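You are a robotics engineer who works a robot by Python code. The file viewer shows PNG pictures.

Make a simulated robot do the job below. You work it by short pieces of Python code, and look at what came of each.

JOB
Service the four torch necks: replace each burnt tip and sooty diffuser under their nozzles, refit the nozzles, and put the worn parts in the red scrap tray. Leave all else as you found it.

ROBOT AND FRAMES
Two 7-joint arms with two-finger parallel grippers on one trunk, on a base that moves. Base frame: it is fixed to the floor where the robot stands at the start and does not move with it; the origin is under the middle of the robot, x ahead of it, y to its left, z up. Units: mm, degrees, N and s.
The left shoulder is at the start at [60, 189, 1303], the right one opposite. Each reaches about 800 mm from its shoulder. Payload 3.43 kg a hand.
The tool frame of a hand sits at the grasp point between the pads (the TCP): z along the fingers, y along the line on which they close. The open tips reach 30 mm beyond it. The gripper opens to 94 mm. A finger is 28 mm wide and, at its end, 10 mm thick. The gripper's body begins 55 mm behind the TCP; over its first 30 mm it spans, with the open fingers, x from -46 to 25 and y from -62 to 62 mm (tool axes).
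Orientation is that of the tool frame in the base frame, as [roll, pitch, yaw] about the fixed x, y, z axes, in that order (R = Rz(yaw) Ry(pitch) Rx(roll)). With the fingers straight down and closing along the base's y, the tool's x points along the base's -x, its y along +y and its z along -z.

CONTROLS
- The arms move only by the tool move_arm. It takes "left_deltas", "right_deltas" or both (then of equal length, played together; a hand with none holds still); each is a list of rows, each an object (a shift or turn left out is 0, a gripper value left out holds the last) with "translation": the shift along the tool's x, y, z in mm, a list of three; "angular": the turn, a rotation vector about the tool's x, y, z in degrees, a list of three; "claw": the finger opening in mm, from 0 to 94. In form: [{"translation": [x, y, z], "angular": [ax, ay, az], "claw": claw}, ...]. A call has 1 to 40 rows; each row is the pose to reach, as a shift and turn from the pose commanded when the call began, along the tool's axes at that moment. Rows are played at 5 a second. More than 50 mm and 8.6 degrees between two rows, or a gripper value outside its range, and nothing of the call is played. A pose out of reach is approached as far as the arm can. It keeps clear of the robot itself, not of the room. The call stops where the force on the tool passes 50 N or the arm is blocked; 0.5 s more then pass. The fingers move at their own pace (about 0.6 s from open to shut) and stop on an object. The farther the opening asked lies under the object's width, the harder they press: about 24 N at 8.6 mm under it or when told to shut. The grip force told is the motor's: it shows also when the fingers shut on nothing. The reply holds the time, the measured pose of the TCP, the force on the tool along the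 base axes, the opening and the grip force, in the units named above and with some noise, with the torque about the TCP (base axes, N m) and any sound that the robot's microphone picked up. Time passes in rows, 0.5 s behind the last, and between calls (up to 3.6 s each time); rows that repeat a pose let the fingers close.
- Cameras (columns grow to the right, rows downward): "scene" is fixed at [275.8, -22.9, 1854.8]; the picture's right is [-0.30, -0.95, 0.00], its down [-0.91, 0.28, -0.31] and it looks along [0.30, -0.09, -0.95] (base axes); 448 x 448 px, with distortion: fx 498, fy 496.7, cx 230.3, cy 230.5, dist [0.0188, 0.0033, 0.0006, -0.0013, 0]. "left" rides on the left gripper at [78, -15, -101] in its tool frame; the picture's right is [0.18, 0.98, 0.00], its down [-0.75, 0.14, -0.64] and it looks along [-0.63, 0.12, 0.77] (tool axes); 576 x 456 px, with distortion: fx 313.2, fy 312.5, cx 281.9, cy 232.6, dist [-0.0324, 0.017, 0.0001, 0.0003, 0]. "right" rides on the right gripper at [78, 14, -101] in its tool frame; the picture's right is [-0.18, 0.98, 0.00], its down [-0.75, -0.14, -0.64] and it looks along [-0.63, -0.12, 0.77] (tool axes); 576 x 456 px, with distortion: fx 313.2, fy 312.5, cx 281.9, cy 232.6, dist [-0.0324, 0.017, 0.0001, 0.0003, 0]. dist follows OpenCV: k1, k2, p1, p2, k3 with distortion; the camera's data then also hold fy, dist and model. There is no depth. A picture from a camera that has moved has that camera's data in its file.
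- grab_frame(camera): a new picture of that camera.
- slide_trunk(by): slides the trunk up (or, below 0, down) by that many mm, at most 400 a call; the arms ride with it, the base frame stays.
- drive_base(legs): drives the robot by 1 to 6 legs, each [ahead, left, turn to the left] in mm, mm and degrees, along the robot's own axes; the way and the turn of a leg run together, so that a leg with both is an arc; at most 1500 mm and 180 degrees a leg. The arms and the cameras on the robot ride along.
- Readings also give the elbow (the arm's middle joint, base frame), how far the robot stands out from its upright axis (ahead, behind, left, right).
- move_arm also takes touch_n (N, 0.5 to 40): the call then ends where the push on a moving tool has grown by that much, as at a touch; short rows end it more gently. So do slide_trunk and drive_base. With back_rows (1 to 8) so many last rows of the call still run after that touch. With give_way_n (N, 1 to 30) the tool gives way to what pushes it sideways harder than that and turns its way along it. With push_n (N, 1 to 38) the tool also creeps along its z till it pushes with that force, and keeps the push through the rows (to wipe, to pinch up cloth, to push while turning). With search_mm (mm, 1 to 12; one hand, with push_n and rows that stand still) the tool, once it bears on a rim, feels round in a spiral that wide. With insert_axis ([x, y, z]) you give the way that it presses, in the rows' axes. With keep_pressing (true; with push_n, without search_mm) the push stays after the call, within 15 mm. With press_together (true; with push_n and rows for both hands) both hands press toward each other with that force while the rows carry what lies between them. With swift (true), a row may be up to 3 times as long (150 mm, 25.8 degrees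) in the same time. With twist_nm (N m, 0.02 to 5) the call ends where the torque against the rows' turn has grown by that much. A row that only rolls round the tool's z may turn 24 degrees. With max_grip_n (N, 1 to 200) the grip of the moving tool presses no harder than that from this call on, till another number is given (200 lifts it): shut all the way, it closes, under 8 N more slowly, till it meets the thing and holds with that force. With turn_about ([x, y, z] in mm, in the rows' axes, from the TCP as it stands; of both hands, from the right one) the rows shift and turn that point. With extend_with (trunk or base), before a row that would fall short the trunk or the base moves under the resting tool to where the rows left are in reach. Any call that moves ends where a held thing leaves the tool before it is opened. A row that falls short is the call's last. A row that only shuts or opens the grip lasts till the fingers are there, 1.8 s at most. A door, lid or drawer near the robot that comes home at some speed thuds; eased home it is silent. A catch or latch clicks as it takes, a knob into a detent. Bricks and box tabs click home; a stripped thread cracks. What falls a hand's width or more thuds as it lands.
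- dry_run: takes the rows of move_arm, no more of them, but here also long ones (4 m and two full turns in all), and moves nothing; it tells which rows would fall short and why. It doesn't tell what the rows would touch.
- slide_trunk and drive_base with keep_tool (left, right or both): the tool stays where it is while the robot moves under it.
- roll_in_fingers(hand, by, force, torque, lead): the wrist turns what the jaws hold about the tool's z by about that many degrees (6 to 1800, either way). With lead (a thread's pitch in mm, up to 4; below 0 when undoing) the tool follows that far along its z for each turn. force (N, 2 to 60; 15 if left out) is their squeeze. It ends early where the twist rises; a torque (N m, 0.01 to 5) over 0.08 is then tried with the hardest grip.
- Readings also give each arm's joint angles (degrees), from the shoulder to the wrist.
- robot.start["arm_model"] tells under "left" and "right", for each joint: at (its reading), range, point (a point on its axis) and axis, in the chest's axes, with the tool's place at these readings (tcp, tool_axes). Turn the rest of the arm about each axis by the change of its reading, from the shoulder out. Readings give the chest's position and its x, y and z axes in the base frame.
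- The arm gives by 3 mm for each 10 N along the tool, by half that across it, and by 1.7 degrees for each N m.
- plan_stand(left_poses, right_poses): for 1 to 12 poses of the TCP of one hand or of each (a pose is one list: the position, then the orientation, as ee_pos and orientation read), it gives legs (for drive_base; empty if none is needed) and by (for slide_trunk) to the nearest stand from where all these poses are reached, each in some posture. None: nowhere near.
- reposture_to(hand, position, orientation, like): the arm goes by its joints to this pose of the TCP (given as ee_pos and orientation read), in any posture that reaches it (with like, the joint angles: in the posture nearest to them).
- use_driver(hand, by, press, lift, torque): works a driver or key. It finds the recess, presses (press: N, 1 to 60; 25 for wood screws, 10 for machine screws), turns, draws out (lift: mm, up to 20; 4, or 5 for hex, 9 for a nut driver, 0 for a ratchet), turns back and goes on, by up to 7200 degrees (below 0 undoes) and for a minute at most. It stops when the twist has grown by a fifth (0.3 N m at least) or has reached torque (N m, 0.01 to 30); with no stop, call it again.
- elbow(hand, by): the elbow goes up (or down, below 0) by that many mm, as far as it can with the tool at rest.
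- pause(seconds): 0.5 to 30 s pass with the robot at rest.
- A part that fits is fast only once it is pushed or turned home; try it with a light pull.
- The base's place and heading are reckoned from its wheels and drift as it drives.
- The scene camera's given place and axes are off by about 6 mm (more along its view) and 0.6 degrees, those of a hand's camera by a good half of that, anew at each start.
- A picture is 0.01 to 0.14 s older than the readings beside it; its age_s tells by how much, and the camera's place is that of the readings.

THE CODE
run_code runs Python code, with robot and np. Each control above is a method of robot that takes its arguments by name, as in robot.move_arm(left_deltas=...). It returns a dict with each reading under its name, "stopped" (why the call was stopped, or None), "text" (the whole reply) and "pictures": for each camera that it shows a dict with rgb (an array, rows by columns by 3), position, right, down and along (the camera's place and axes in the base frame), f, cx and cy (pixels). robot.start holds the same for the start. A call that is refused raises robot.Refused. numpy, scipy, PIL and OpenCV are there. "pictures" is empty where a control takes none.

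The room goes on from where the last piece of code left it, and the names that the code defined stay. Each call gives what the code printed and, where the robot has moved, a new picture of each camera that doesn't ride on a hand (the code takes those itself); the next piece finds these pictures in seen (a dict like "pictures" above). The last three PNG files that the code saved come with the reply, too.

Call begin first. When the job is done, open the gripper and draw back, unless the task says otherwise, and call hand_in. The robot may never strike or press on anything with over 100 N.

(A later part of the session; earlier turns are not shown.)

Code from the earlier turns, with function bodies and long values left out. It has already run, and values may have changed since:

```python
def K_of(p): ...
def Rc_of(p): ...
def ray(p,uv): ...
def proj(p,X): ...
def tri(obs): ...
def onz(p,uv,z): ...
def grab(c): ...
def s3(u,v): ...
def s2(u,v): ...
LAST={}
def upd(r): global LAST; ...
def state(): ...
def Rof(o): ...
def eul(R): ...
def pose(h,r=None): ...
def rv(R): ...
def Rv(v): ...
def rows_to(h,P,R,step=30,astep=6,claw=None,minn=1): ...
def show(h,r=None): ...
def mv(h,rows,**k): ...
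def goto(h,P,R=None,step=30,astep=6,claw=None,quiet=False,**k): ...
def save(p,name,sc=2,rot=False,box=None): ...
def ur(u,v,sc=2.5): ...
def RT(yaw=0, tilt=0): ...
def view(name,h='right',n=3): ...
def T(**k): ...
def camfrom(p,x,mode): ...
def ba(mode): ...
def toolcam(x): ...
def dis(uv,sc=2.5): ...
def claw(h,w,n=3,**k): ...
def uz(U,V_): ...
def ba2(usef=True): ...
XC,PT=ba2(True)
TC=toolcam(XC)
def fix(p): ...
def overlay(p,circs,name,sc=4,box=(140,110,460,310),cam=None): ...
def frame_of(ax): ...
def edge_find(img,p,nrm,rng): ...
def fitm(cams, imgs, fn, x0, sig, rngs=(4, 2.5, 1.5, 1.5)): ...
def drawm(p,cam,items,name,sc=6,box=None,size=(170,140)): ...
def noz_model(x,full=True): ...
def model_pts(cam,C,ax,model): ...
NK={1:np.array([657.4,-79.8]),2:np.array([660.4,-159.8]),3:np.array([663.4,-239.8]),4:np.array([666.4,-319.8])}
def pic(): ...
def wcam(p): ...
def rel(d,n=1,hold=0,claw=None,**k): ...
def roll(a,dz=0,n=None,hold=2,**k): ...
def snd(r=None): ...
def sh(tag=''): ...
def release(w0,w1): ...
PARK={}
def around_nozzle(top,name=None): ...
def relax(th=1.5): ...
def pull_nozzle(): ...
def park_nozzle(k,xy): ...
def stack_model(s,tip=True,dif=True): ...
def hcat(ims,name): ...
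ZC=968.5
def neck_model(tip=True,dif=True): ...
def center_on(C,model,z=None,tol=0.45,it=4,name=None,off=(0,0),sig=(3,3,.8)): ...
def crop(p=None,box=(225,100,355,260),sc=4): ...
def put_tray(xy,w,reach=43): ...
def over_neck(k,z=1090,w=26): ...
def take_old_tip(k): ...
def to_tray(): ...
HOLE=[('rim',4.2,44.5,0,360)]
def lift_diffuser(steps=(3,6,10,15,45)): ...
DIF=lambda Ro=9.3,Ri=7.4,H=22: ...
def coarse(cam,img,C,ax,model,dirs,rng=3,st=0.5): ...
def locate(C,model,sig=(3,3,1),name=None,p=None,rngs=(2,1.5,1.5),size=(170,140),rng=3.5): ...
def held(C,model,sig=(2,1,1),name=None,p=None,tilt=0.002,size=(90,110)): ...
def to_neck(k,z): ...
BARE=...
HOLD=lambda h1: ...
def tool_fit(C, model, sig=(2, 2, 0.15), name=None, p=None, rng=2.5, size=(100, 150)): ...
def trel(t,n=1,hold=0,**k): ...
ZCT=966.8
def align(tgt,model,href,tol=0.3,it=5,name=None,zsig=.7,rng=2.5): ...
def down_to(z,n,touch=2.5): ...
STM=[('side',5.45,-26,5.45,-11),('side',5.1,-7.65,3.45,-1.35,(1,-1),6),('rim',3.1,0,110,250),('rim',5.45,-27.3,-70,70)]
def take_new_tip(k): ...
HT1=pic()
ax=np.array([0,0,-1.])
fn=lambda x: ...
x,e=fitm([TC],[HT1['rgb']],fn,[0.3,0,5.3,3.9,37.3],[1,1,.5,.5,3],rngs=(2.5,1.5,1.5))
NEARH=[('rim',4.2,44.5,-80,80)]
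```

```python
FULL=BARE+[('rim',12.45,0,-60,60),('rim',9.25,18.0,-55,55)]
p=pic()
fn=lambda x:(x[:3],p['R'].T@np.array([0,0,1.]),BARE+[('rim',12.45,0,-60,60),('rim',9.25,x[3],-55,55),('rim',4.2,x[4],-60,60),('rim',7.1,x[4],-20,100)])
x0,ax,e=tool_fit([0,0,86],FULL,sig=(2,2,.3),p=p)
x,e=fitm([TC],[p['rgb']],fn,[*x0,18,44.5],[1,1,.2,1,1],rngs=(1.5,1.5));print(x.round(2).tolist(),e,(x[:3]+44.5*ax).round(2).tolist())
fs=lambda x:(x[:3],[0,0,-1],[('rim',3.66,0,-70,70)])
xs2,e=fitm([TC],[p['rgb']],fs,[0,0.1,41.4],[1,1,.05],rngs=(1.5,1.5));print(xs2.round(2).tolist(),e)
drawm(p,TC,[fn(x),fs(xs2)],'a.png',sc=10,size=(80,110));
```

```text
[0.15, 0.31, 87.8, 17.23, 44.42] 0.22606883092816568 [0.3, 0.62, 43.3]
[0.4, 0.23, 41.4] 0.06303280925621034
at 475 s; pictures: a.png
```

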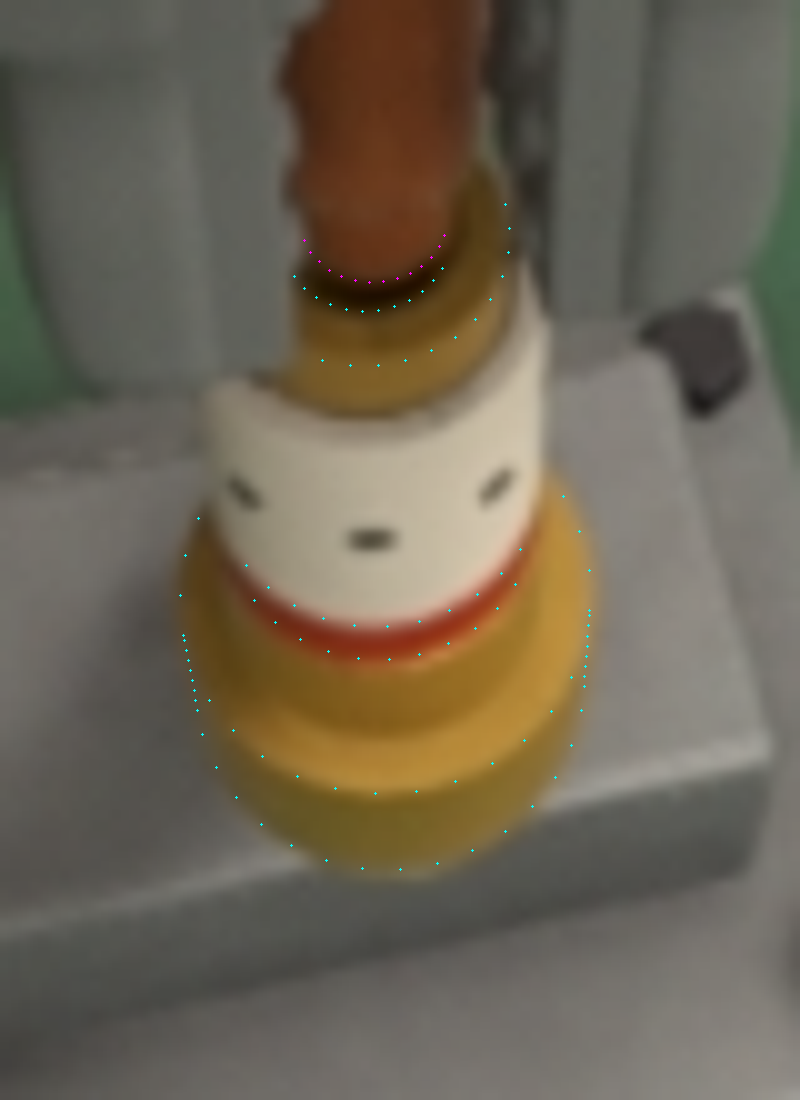

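```python
trel([0.9,0.3,-0.4],hold=2);sh()
i1=crop(box=(255,130,325,200),sc=8)
down_to(1040,18,2.5)
hcat([i1,crop(box=(255,130,325,200),sc=8)],'a.png')
```

```text
t 475.7 p [667.6, -318.3, 1055.9] o [179.6, -0.1, -180.0] F [0.01, -0.43, -0.39] T [0.0, 0.01, 0.01] w 9.6 g 24.1 
 t 478.8 p [667.5, -320.7, 1045.9] o [179.6, -0.1, -179.9] F [-0.6, -0.1, 0.5] T [-0.01, 0.0, -0.01] w 9.4 g 23.9 STOP stopped in row 13 (right hand): the force on the tool changed by as much as was asked; the commanded pose now
at 479 s; pictures: scene, a.png
```

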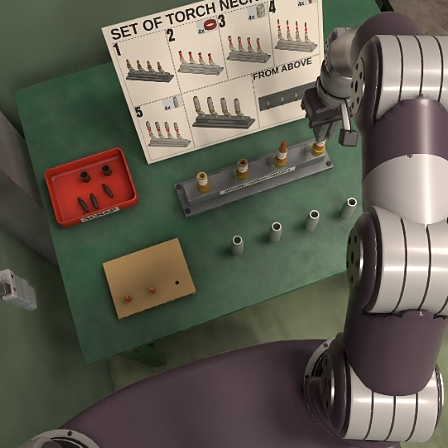

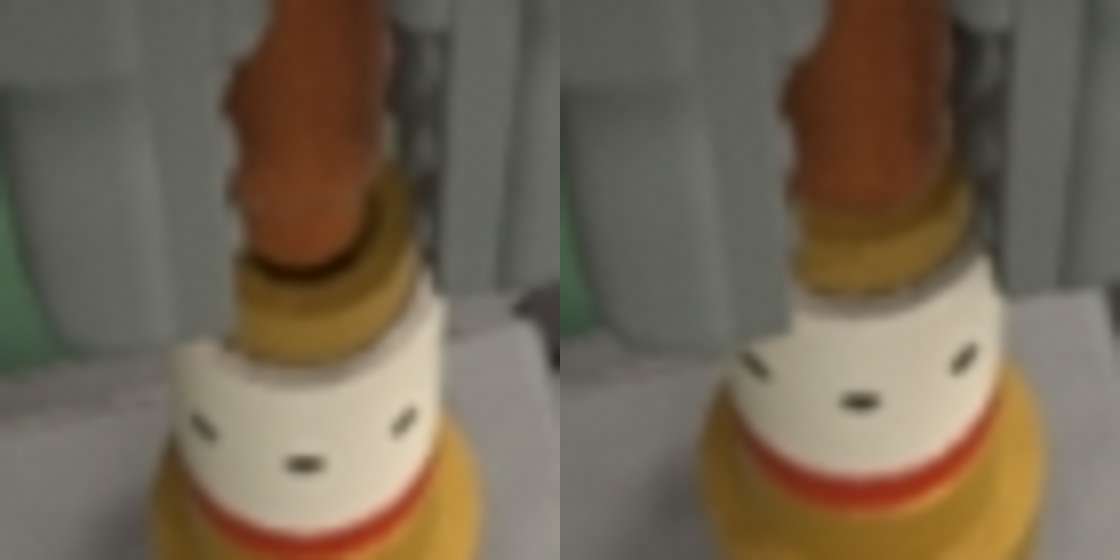

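```python
def finish_tip(k):
    rel([0,0,-1.8],n=2,hold=3);sh('press')
    rel([0,0,1.2],hold=1)
    release(9.4,26);sh()
    x=locate([*NK[k],ZC-.5],neck_model(),sig=(3,3,.8),name='c.png',size=(110,170))
    rel([0,0,25],n=4);rel([0,0,35],n=2)
def over_spare(k):
    goto('right',[530,PT[k][1],1090],RT(0,0),claw=26,quiet=True)
    goto('right',[*PT[k][:2],945],RT(0,0),claw=26)
def held_tip(t0,name='b.png'):
    p=pic()
    fn=lambda x:(x[:3],[0,0,-1],[('rim',3.1,0,150,220),('rim',3.66,-36.1,-80,80)])
    x,e=fitm([TC],[p['rgb']],fn,[0.2,0,t0[2]],[1,1,.7],rngs=(2.5,1.5,1.5));print('held',x.round(2).tolist(),e)
    drawm(p,TC,[fn(x)],name,sc=12,size=(70,80));return x
finish_tip(4)
over_spare('t2');t0=take_new_tip('t2');hx=held_tip(t0)
```

```text
press t 479.9 p [667.4, -320.7, 1045.9] o [179.6, 0.0, -180.0] F [-0.67, 0.2, 4.54] T [-0.03, 0.01, -0.01] w 9.4 g 23.7 
 t 482.2 p [668.1, -321.1, 1046.4] o [179.8, -0.3, 179.9] F [-0.2, -0.17, 0.75] T [0.0, 0.04, 0.03] w 25.9 g 0.1 
found [ 667.5 -320.7  969.2] tool frame [ 0.2  0.1 77.2] res 0.16
right t 489.3 p [510.6, 73.3, 946.0] o [179.9, 0.0, -180.0] F [0.3, 0.4, -0.2] T [0.01, -0.01, 0.03] w 25.9 g 0.0 stop None
found [510.4  73.3 894.1] tool frame [ 0.2 -0.1 51.9] res 0.09
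right t 491.5 p [511.7, 74.2, 912.4] o [179.9, 0.0, -180.0] F [1.2, 0.2, 0.1] T [-0.03, 0.03, 0.0] w 25.9 g 0.0 stop None
found [511.2  74.2 895.2] tool frame [ 0.5 -0.  17.2] res 0.25
found [511.1  74.2 895.2] tool frame [ 0.6 -0.  17.2] res 0.25
 t 493.4 p [510.6, 74.4, 903.4] o [179.9, 0.0, 179.9] F [-0.4, 0.74, -0.03] T [0.01, 0.0, -0.03] w 25.9 g 0.1 
found [509.8  74.7 897.8] tool frame [0.8 0.3 5.6] res 0.24
found [510.6  74.  898. ] tool frame [0.2 0.2 5. ] res 0.27
grip t 495.3 p [510.3, 73.9, 903.2] o [179.9, 0.0, -180.0] F [-0.2, 0.09, 0.12] T [0.02, -0.01, 0.03] w 9.4 g 24.2 
pull t 496.7 p [509.9, 73.6, 908.3] o [179.9, 0.0, -180.0] F [0.01, 0.03, -0.6] T [0.02, 0.02, -0.02] w 9.4 g 23.8 
pull t 498.1 p [510.7, 74.6, 918.2] o [179.9, 0.0, -180.0] F [0.1, 0.08, -0.4] T [0.02, 0.03, -0.01] w 9.4 g 23.4 
pull t 500.1 p [509.2, 73.9, 953.6] o [179.9, 0.0, -180.0] F [-0.05, -0.1, 0.06] T [-0.01, 0.02, 0.0] w 9.4 g 24.0 
held [-0.88, 0.09, 6.4] 0.07712176298483399
at 500 s; pictures: scene, c.png, a.png, b.png
```

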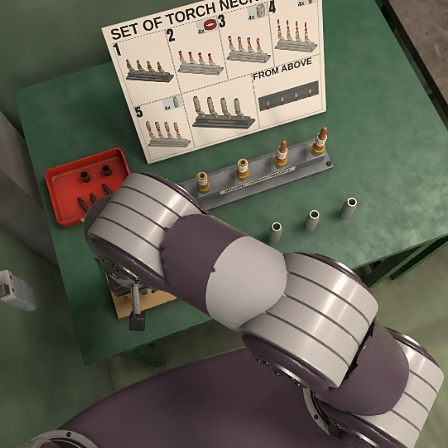

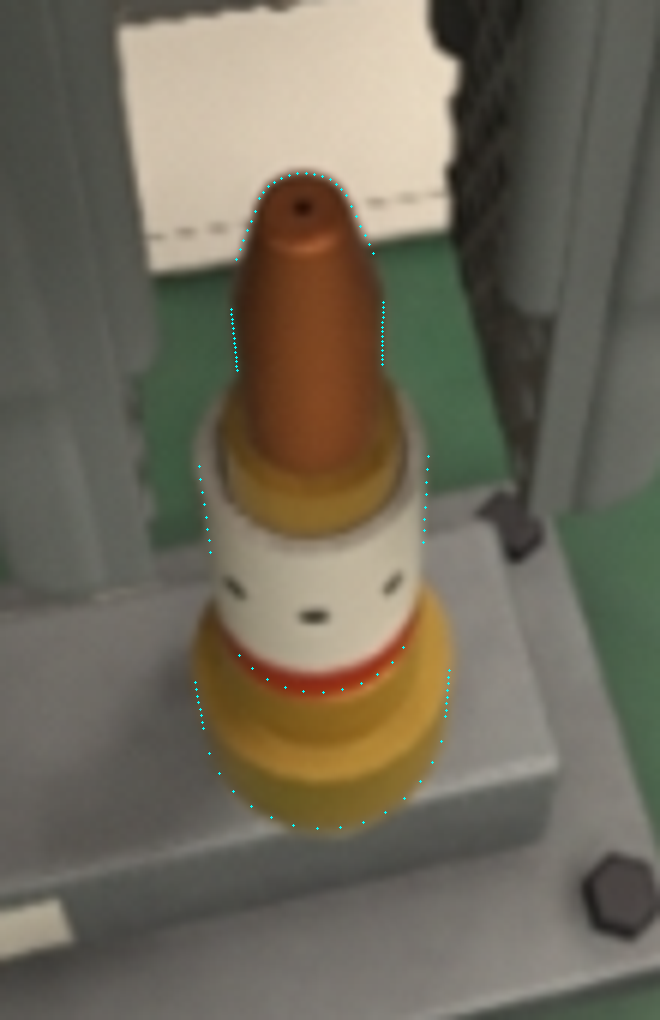

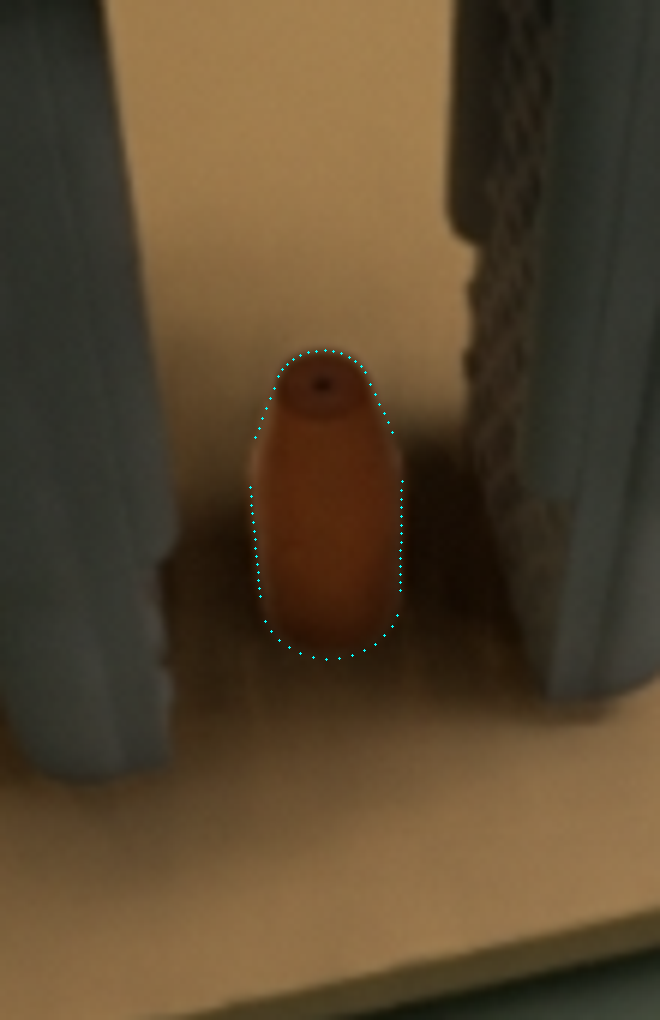

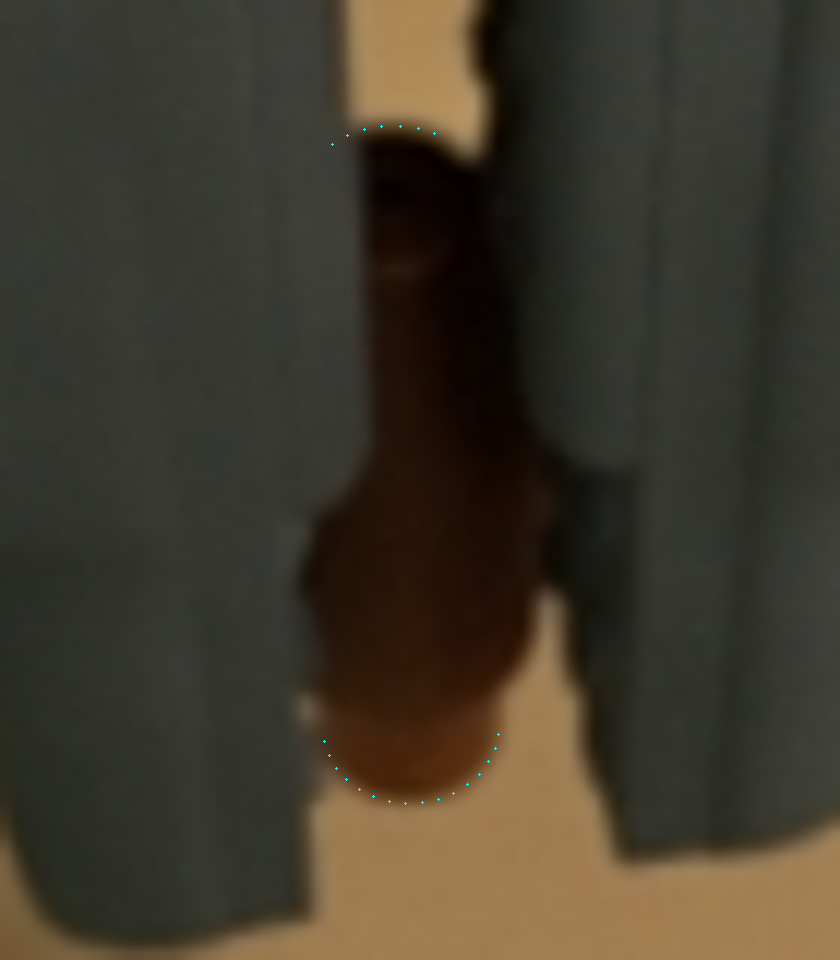

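```python
FULL=BARE+[('rim',12.45,0,-60,60),('rim',9.25,17.6,-55,55)]
def place_tip(k,tgt):
    to_neck(k,1076)
    align(tgt,FULL+HOLE,44.5,tol=.5,it=3,rng=3.5)
    assert not down_to(1057.5,8)
    align(tgt,FULL,44.5,tol=.35,it=4,name='b.png',rng=2)
    down_to(1040,22,2.5)
    hcat([crop(box=(255,130,325,200),sc=10)],'a.png')
place_tip(2,[-0.7,0.1])
```

```text
right t 505.7 p [659.6, -160.4, 1075.9] o [179.9, -0.1, 179.9] F [0.1, -1.2, 0.1] T [-0.01, -0.02, 0.03] w 9.4 g 23.7 stop None
  off [-1.2, -0.44] collar z 109.5 res 0.20 [659.6, -160.4, 1075.9]
  off [-0.69, -0.83] collar z 109.3 res 0.19 [660.3, -159.2, 1075.6]
  off [0.1, -0.12] collar z 109.4 res 0.20 [660.1, -159.7, 1074.7]
 t 509.0 p [661.1, -159.4, 1058.8] o [179.9, 0.0, -180.0] F [-0.6, -0.7, 0.0] T [0.0, 0.0, 0.01] w 9.4 g 23.7 
  off [0.78, -0.68] collar z 91.9 res 0.18 [661.1, -159.4, 1058.8]
  off [-0.84, -0.43] collar z 92.5 res 0.20 [659.7, -160.3, 1059.7]
  off [0.38, 0.64] collar z 91.8 res 0.17 [660.4, -159.1, 1059.1]
  off [-0.34, -1.08] collar z 91.7 res 0.15 [659.8, -159.6, 1058.6]
 t 512.7 p [660.2, -159.2, 1057.0] o [179.9, -0.1, -180.0] F [-0.8, -1.0, 0.0] T [-0.02, 0.01, 0.01] w 9.4 g 23.7 STOP stopped in row 5 (right hand): the force on the tool changed by as much as was asked; the commanded pose now l
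at 513 s; pictures: scene, b.png, a.png
```

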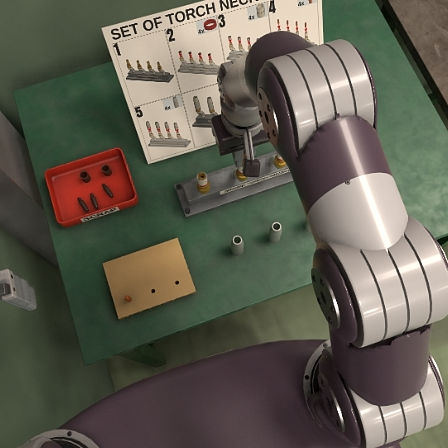

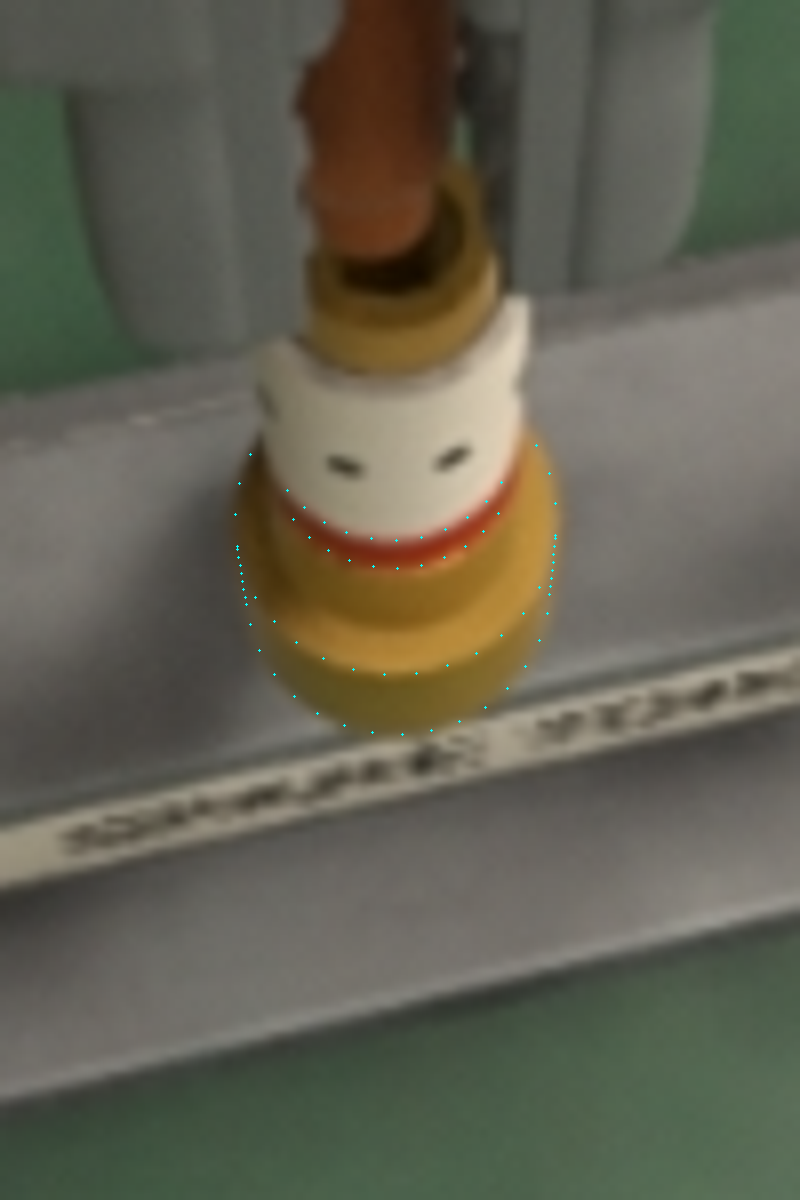

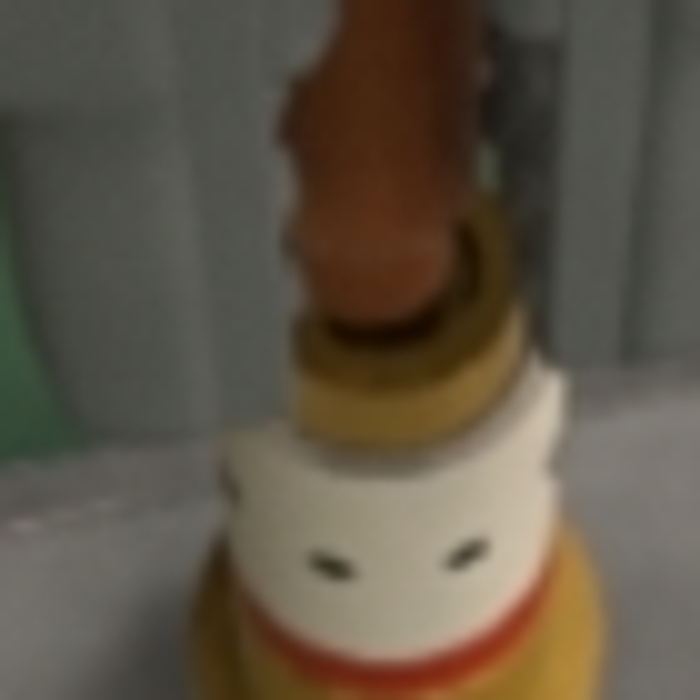

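```python
def off_now(tgt,zsig=.7):
    x,ax,e=tool_fit([0,0,pose('right')[0][2]-ZCT],FULL,sig=(2,2,zsig),rng=2)
    d=(x+44.5*ax)[:2]-np.array(tgt[:2]); print('  off',d.round(2).tolist(),'collar z %.1f'%x[2],'res %.2f'%e);return d
def retry(tgt,n=4,zs=1049):
    for i in range(n):
        d=off_now(tgt)
        trel([*(d*.8),-0.6],hold=2)
        off_now(tgt)
        down_to(1040,22,2.5)
        if pose('right')[0][2]<zs: break
    hcat([crop(box=(255,130,325,200),sc=10)],'a.png')
retry([-0.7,0.1],n=2)
```

```text
off [-0.14, -0.55] collar z 89.2 res 0.19
  off [0.33, 0.25] collar z 89.7 res 0.19
 t 514.8 p [660.7, -160.6, 1055.3] o [179.9, -0.1, -180.0] F [-0.4, 0.2, 0.3] T [0.04, 0.01, 0.0] w 9.4 g 24.1 STOP stopped in row 5 (right hand): the force on the tool changed by as much as was asked; the commanded pose now l
  off [0.14, -0.04] collar z 87.8 res 0.14
  off [-0.11, 0.5] collar z 88.4 res 0.20
 t 516.6 p [660.9, -160.7, 1055.4] o [179.9, -0.1, -180.0] F [-1.3, 0.4, 0.4] T [0.01, -0.01, 0.0] w 9.4 g 24.3 STOP stopped in row 3 (right hand): the force on the tool changed by as much as was asked; the commanded pose now l
at 517 s; pictures: scene, a.png
```

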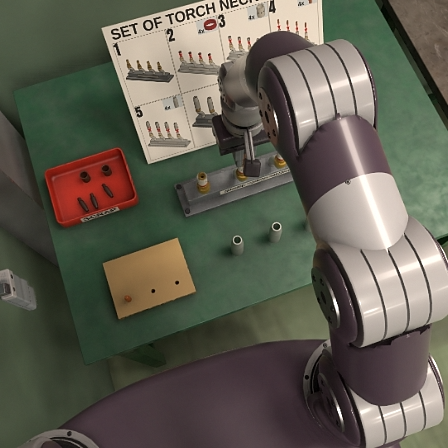

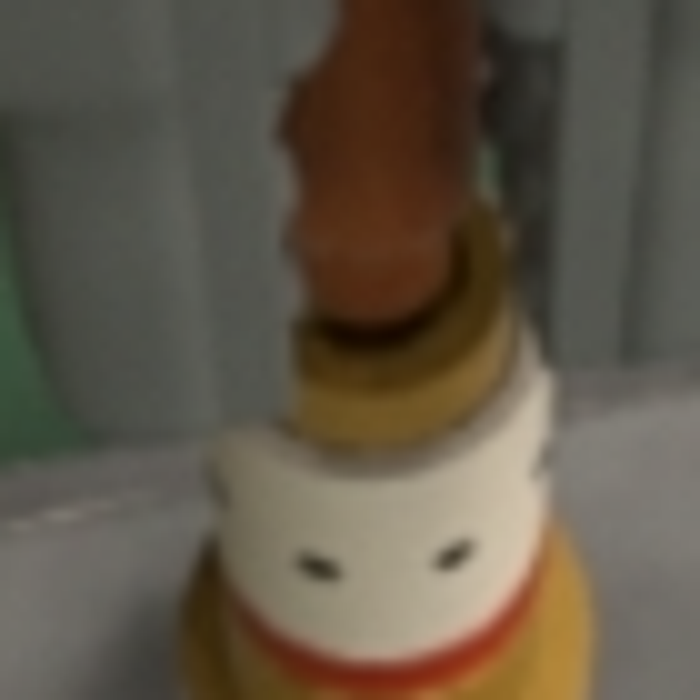

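```python
trel([0.7,0.1,-0.5],hold=2);off_now([-0.7,0.1])
i1=crop(box=(255,130,325,200),sc=8)
down_to(1040,22,2.5)
hcat([i1,crop(box=(255,130,325,200),sc=8)],'a.png')
```

```text
off [0.04, 0.6] collar z 88.5 res 0.15
 t 518.7 p [659.4, -160.6, 1054.9] o [179.8, 0.0, -180.0] F [0.1, 0.0, 0.0] T [0.01, 0.04, -0.01] w 9.4 g 24.1 STOP stopped in row 5 (right hand): the force on the tool changed by as much as was asked; the commanded pose now l
at 519 s; pictures: scene, a.png
```

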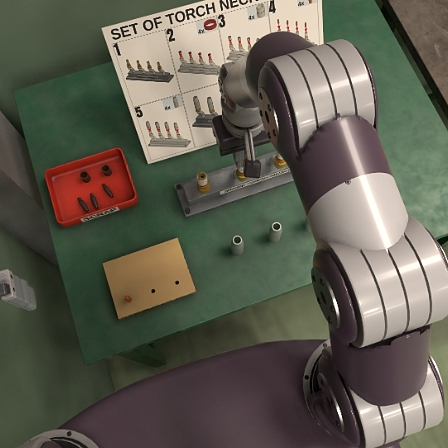

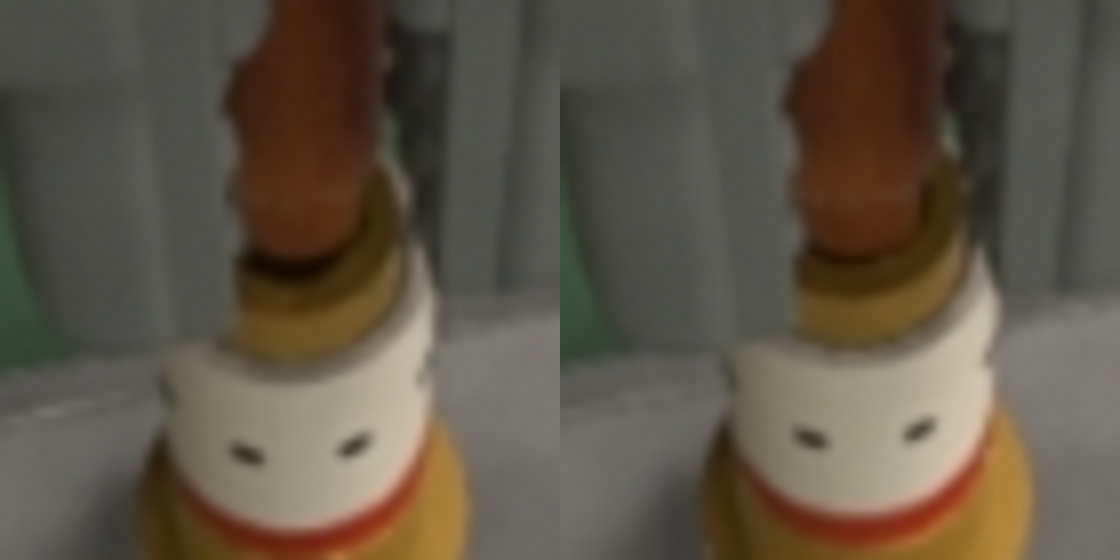

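```python
off_now([-0.7,0.1])
r=mv('right',[{'translation':[0,0,0]}]*3,push_n=5,search_mm=2);sh()
hcat([crop(box=(255,130,325,200),sc=8),crop()],'a.png')
```

```text
off [-0.66, 0.29] collar z 87.7 res 0.18
 t 527.6 p [659.4, -160.0, 1045.8] o [179.4, -0.4, -179.9] F [-1.0, -0.01, 3.85] T [0.03, 0.03, 0.0] w 9.7 g 24.4 STOP stopped in row 3 (right hand): it sank and bears again, or is held from two sides; the commanded pose is now t
   extra: {'the right tool went since the first touch': [0.3, -0.4, -0.7]}
at 528 s; pictures: scene, a.png
```

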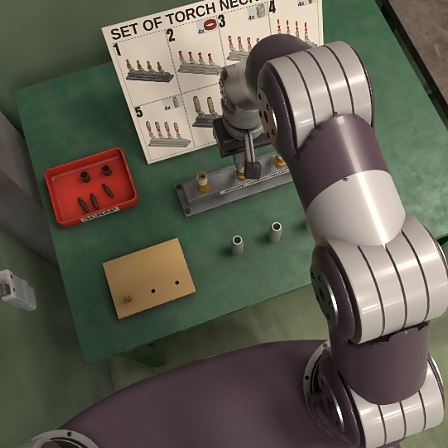

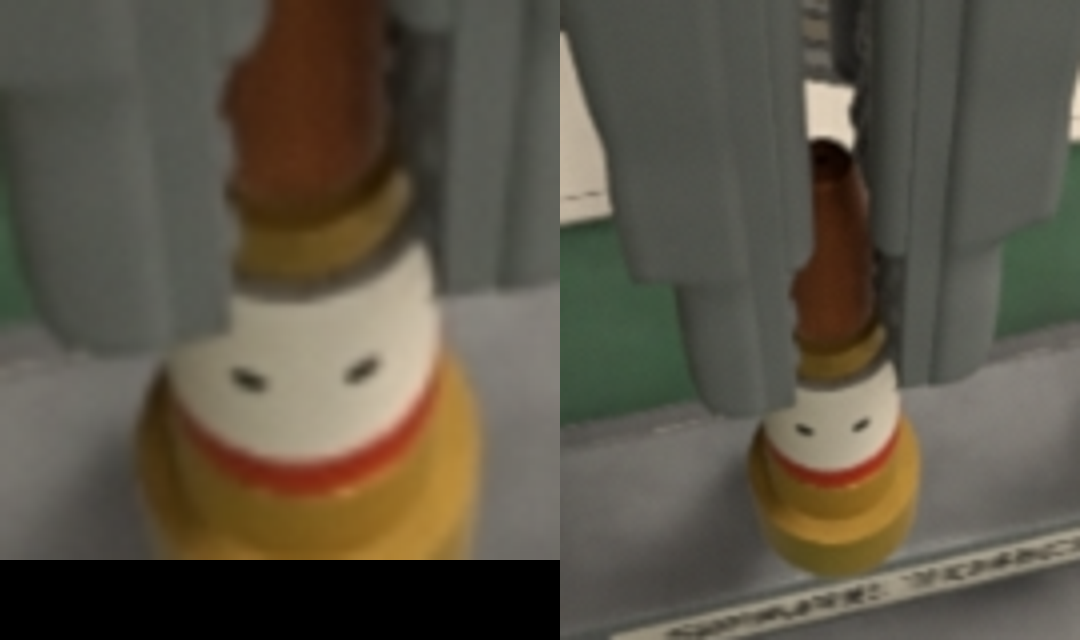

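```python
def let_tip(k):
    rel([0,0,0.8],hold=1)
    release(9.5,26);sh()
    x=locate([*NK[k],ZC-.5],neck_model(),sig=(3,3,.8),name='c.png',size=(110,170))
    rel([0,0,25],n=4);rel([0,0,35],n=2)
let_tip(2)
over_spare('t3');t0=take_new_tip('t3');hx=held_tip(t0)
place_tip(1,[hx[0]-.3,0.1])
```

```text
t 530.0 p [659.9, -160.5, 1045.7] o [179.5, -0.5, 180.0] F [-0.59, 0.42, 0.05] T [0.0, -0.03, 0.02] w 26.2 g 0.0 
found [ 660.2 -159.5  968. ] tool frame [-1.   0.3 77.7] res 0.18
right t 536.8 p [510.8, 127.8, 946.7] o [-179.8, -0.2, 179.9] F [-0.6, 0.4, -0.3] T [0.01, 0.03, -0.01] w 26.2 g 0.0 stop None
found [509.6 123.5 895.1] tool frame [ 1.1 -4.1 51.6] res 0.08
right t 538.6 p [510.8, 122.1, 911.7] o [179.9, -0.1, 180.0] F [-0.4, -0.2, 0.0] T [-0.02, 0.02, -0.01] w 26.2 g 0.1 stop None
found [510.3 123.9 895.2] tool frame [ 0.4  1.8 16.5] res 0.32
found [509.8 124.4 895.3] tool frame [-0.3  0.3 16.8] res 0.30
 t 540.7 p [508.8, 125.0, 902.9] o [179.8, -0.1, 180.0] F [0.03, 0.29, -0.42] T [-0.03, 0.01, 0.03] w 26.2 g 0.0 
found [508.6 125.2 896.7] tool frame [0.2 0.2 6.2] res 0.31
grip t 541.8 p [509.3, 124.9, 903.1] o [179.9, -0.1, 180.0] F [0.05, 0.15, -0.17] T [0.01, 0.0, 0.02] w 9.7 g 24.2 
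pull t 543.2 p [509.9, 123.9, 909.9] o [179.9, -0.2, 180.0] F [-1.72, -0.14, -0.12] T [0.02, 0.07, 0.02] w 9.7 g 24.6 
pull t 544.8 p [509.2, 122.5, 920.6] o [179.9, -0.1, 180.0] F [-0.15, 0.38, 0.01] T [0.01, 0.01, 0.0] w 9.7 g 24.2 
pull t 546.7 p [509.7, 122.2, 954.6] o [179.9, -0.1, 180.0] F [-0.17, -0.29, -0.07] T [0.02, 0.01, -0.04] w 9.7 g 24.0 
held [0.4, 0.15, 6.77] 0.04442209552281857
right t 552.5 p [657.3, -78.7, 1074.3] o [180.0, 0.2, 180.0] F [-0.7, -0.5, 0.2] T [-0.02, 0.0, -0.03] w 9.7 g 23.8 stop None
  off [0.2, -1.7] collar z 107.2 res 0.28 [657.3, -78.7, 1074.3]
  off [0.77, -0.85] collar z 107.2 res 0.27 [658.1, -79.6, 1073.8]
  off [0.24, 0.03] collar z 107.6 res 0.27 [658.5, -79.9, 1074.6]
 t 556.1 p [657.4, -80.0, 1057.6] o [180.0, 0.2, 180.0] F [-0.6, 0.0, -0.1] T [0.0, 0.01, -0.01] w 9.7 g 23.6 
  off [-0.12, -0.49] collar z 89.4 res 0.28 [657.4, -80.0, 1057.6]
  off [0.03, -0.14] collar z 89.2 res 0.25 [657.4, -80.1, 1057.7]
 t 558.2 p [657.8, -80.9, 1055.8] o [179.9, 0.2, 180.0] F [-1.1, 0.0, 0.1] T [-0.02, 0.02, 0.02] w 9.7 g 24.2 STOP stopped in row 4 (right hand): the force on the tool changed by as much as was asked; the commanded pose now l
at 558 s; pictures: scene, c.png, b.png, a.png
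```

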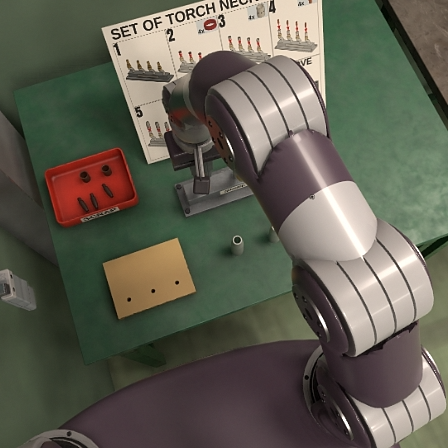

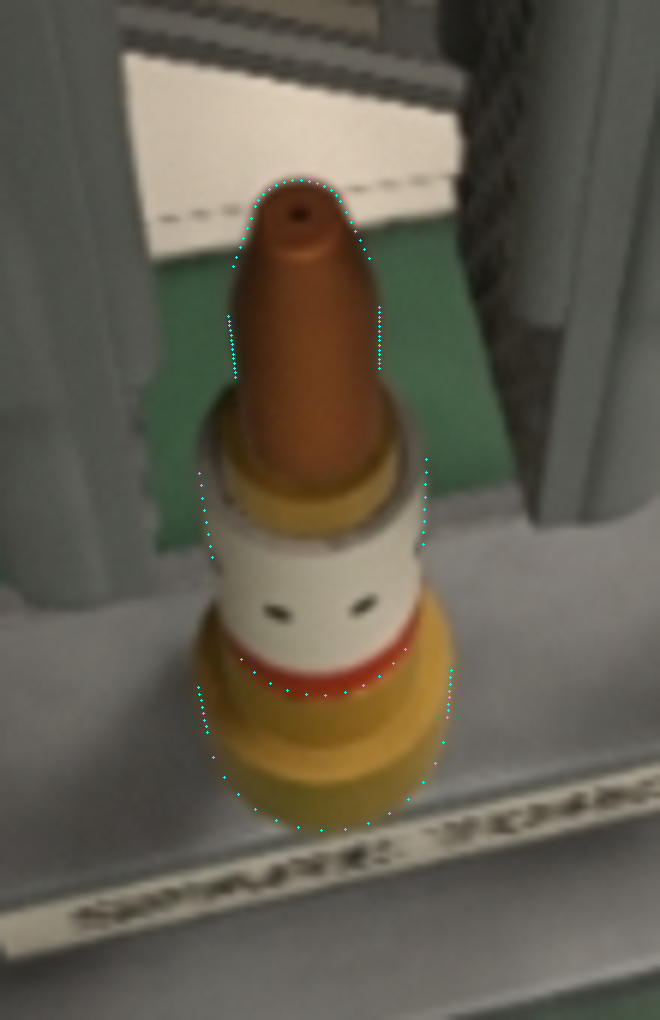

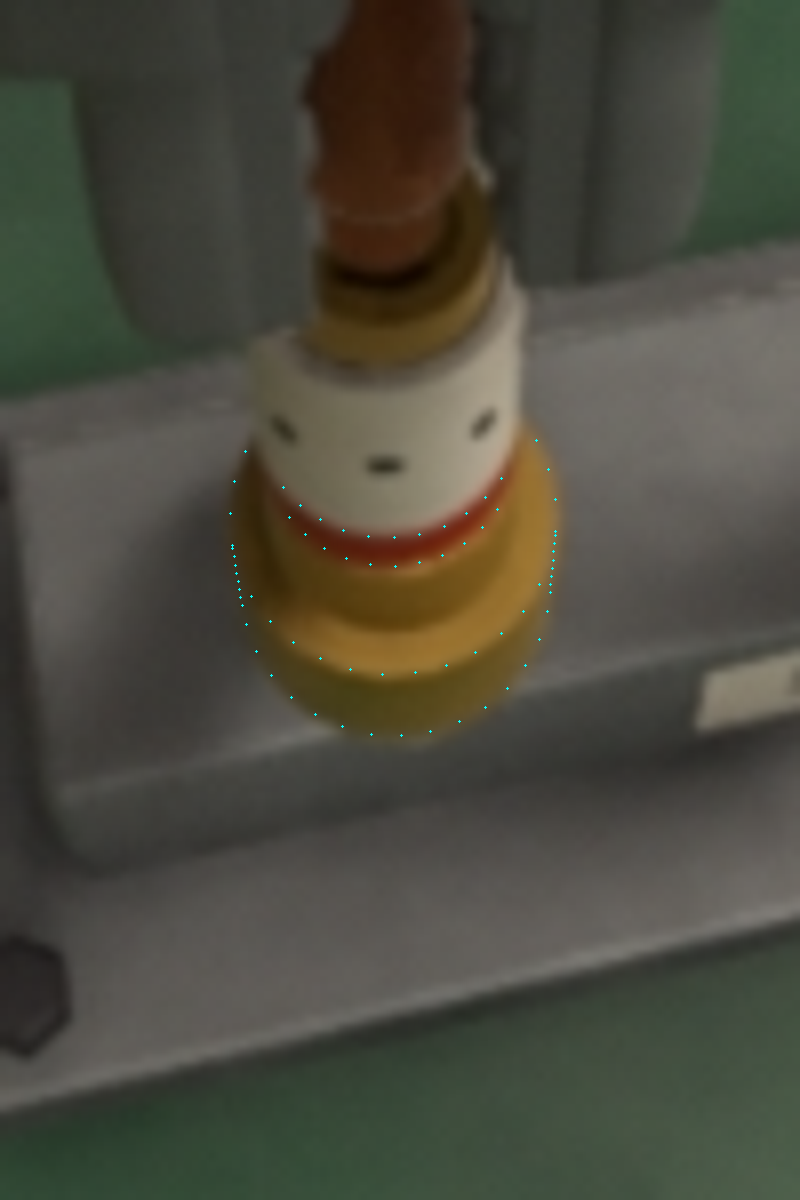

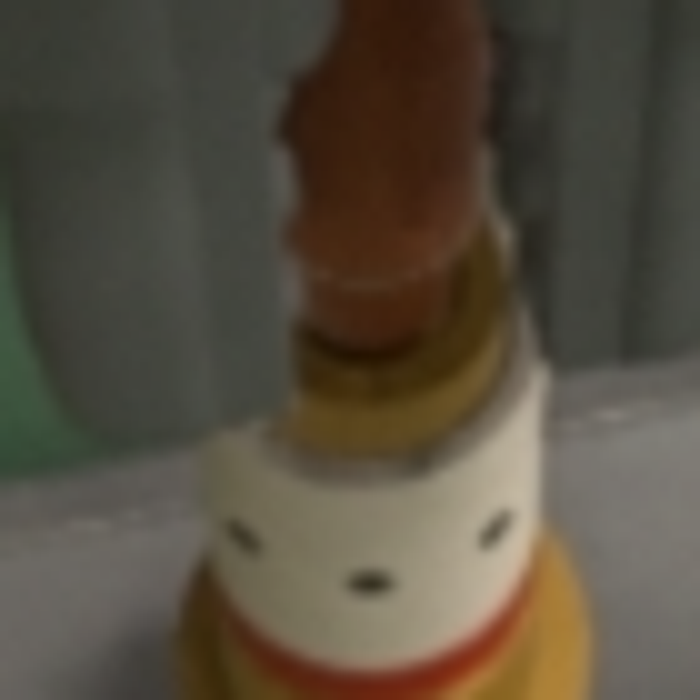

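```python
off_now([0.1,0.1])
r=mv('right',[{'translation':[0,0,0]}]*3,push_n=5,search_mm=2);sh()
hcat([crop(box=(255,130,325,200),sc=8),crop()],'a.png')
```

```text
off [0.12, 0.48] collar z 87.4 res 0.25
 t 565.2 p [656.4, -80.2, 1047.2] o [-179.9, 1.3, 179.9] F [-1.24, 0.45, 3.58] T [-0.03, -0.11, 0.0] w 9.8 g 23.4 STOP stopped in row 3 (right hand): it sank and bears again, or is held from two sides; the commanded pose is now t
   extra: {'the right tool went since the first touch': [-1.5, 0.2, -0.5]}
at 565 s; pictures: scene, a.png
```

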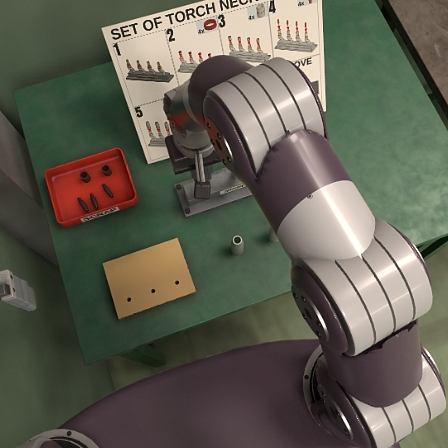

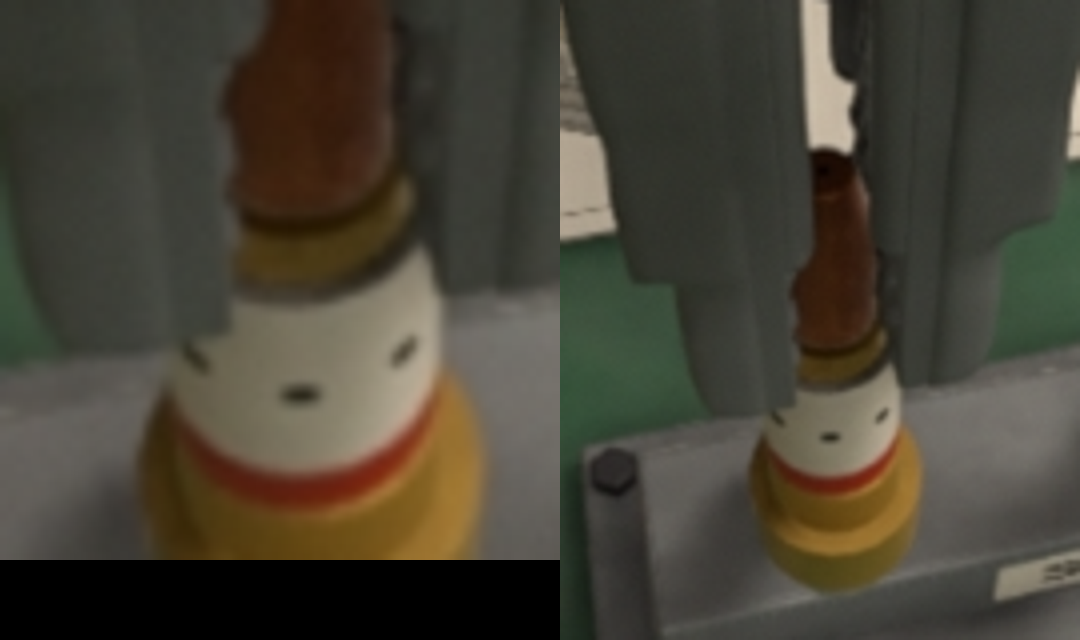

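```python
let_tip(1)
goto('right',[620,-200,1110],RT(0,0),claw=94)
goto('right',[580,-200,1075],RT(0,15))
v=view('h1',n=1);save(v,'a.png',2.5,True)
goto('right',[640,-200,1150],RT(0,0))
print(robot.dry_run(right_deltas=rows_to('right',[690,-210,1150],RT(140,0)))['text'])
```

```text
t 567.3 p [656.4, -80.7, 1046.9] o [179.9, 1.1, 179.8] F [1.05, -0.04, -0.3] T [0.0, 0.01, 0.02] w 25.5 g 0.1 
found [658.5 -80.9 967.7] tool frame [-0.6 -0.4 79.3] res 0.23
right t 570.9 p [621.0, -199.9, 1111.4] o [179.7, -0.1, -179.6] F [0.2, -0.7, 0.1] T [-0.04, -0.03, 0.04] w 94.3 g 0.1 stop None
right t 572.0 p [577.6, -199.3, 1073.8] o [-179.7, 15.0, 179.9] F [0.0, -0.5, -0.9] T [0.0, -0.02, 0.02] w 94.3 g 0.1 stop None
right t 574.4 p [641.1, -200.1, 1152.1] o [179.8, 0.3, 179.9] F [0.0, -0.1, -0.1] T [0.01, -0.04, -0.01] w 94.3 g 0.1 stop None
every row is in reach
at 574 s; pictures: scene, c.png, a.png
```

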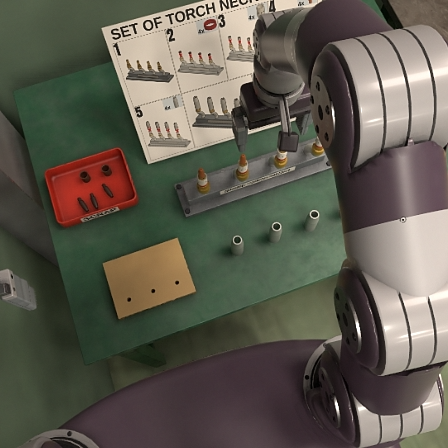

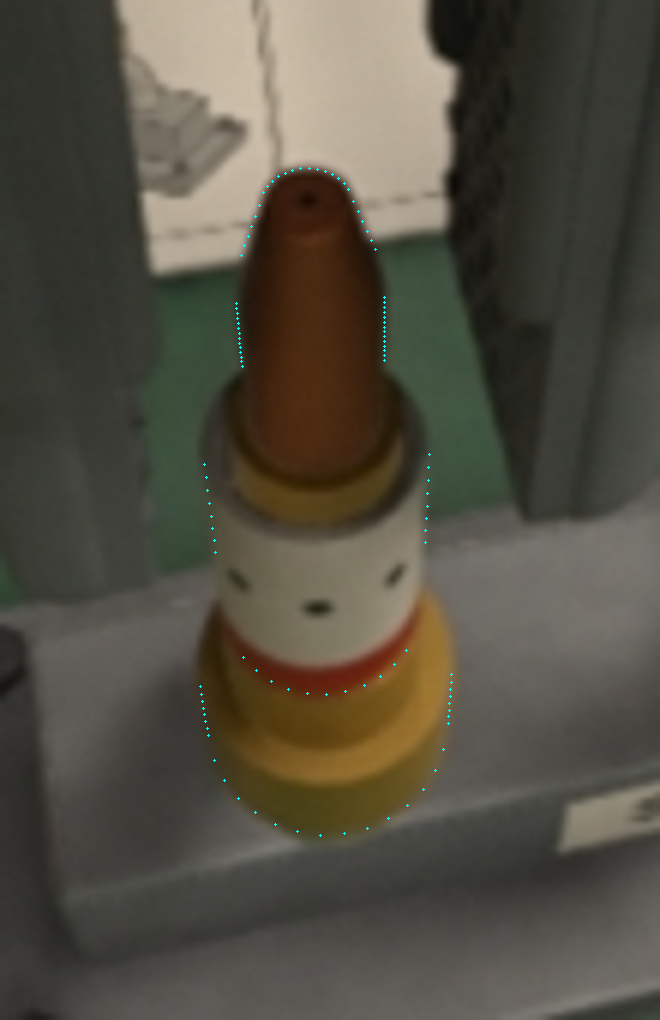

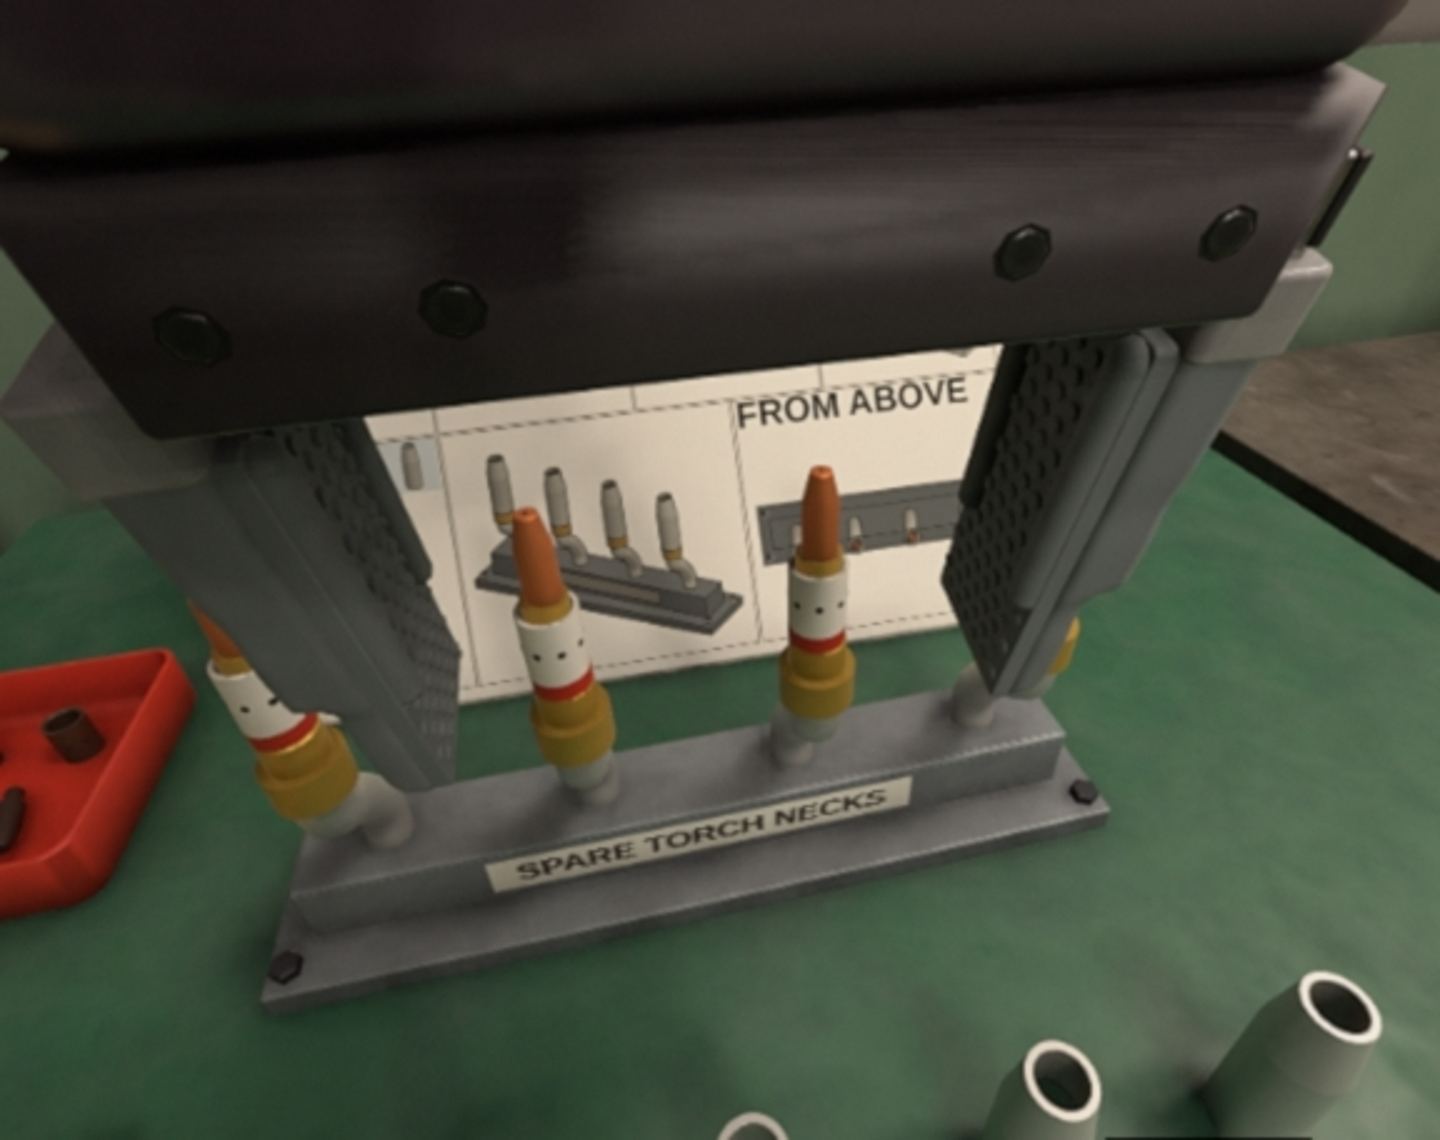

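```python
goto('right',[680,-225,1150],RT(145,0))
v=view('h2',n=1);save(v,'a.png',2.5,True)
goto('right',[620,-200,1150],RT(0,0),claw=50)
goto('right',[*PARK[1][:2],1090],RT(0,0),claw=50,quiet=True)
goto('right',[*PARK[1][:2],970],RT(0,0),claw=50)
x=around_nozzle([*PARK[1][:2],923.7],name='b.png')
```

```text
right t 579.9 p [679.1, -224.3, 1149.2] o [179.8, 0.1, -34.8] F [-0.4, 1.1, -0.1] T [0.0, -0.02, -0.01] w 94.3 g 0.0 stop None
right t 585.8 p [619.0, -201.0, 1150.1] o [-180.0, 0.1, 179.7] F [0.1, -0.4, 0.4] T [0.01, -0.01, 0.01] w 49.7 g 0.1 stop None
right t 589.4 p [542.9, -113.9, 966.0] o [180.0, 0.0, -179.7] F [-0.5, -0.5, -0.8] T [-0.04, 0.02, -0.04] w 49.7 g 0.1 stop None
found [ 544.8 -112.8  922.6] tool frame [-1.9  1.1 43.4] res 0.18
down t 592.9 p [546.6, -114.0, 895.8] o [180.0, 0.1, -179.7] F [0.2, -0.6, 0.2] T [-0.01, -0.01, -0.03] w 49.7 g 0.0 
found [ 545.6 -113.9  923.2] tool frame [  0.9   0.1 -27.4] res 0.24
found [ 545.5 -114.   923.5] tool frame [  0.9   0.1 -27.5] res 0.24
at 594 s; pictures: scene, a.png, b.png
```

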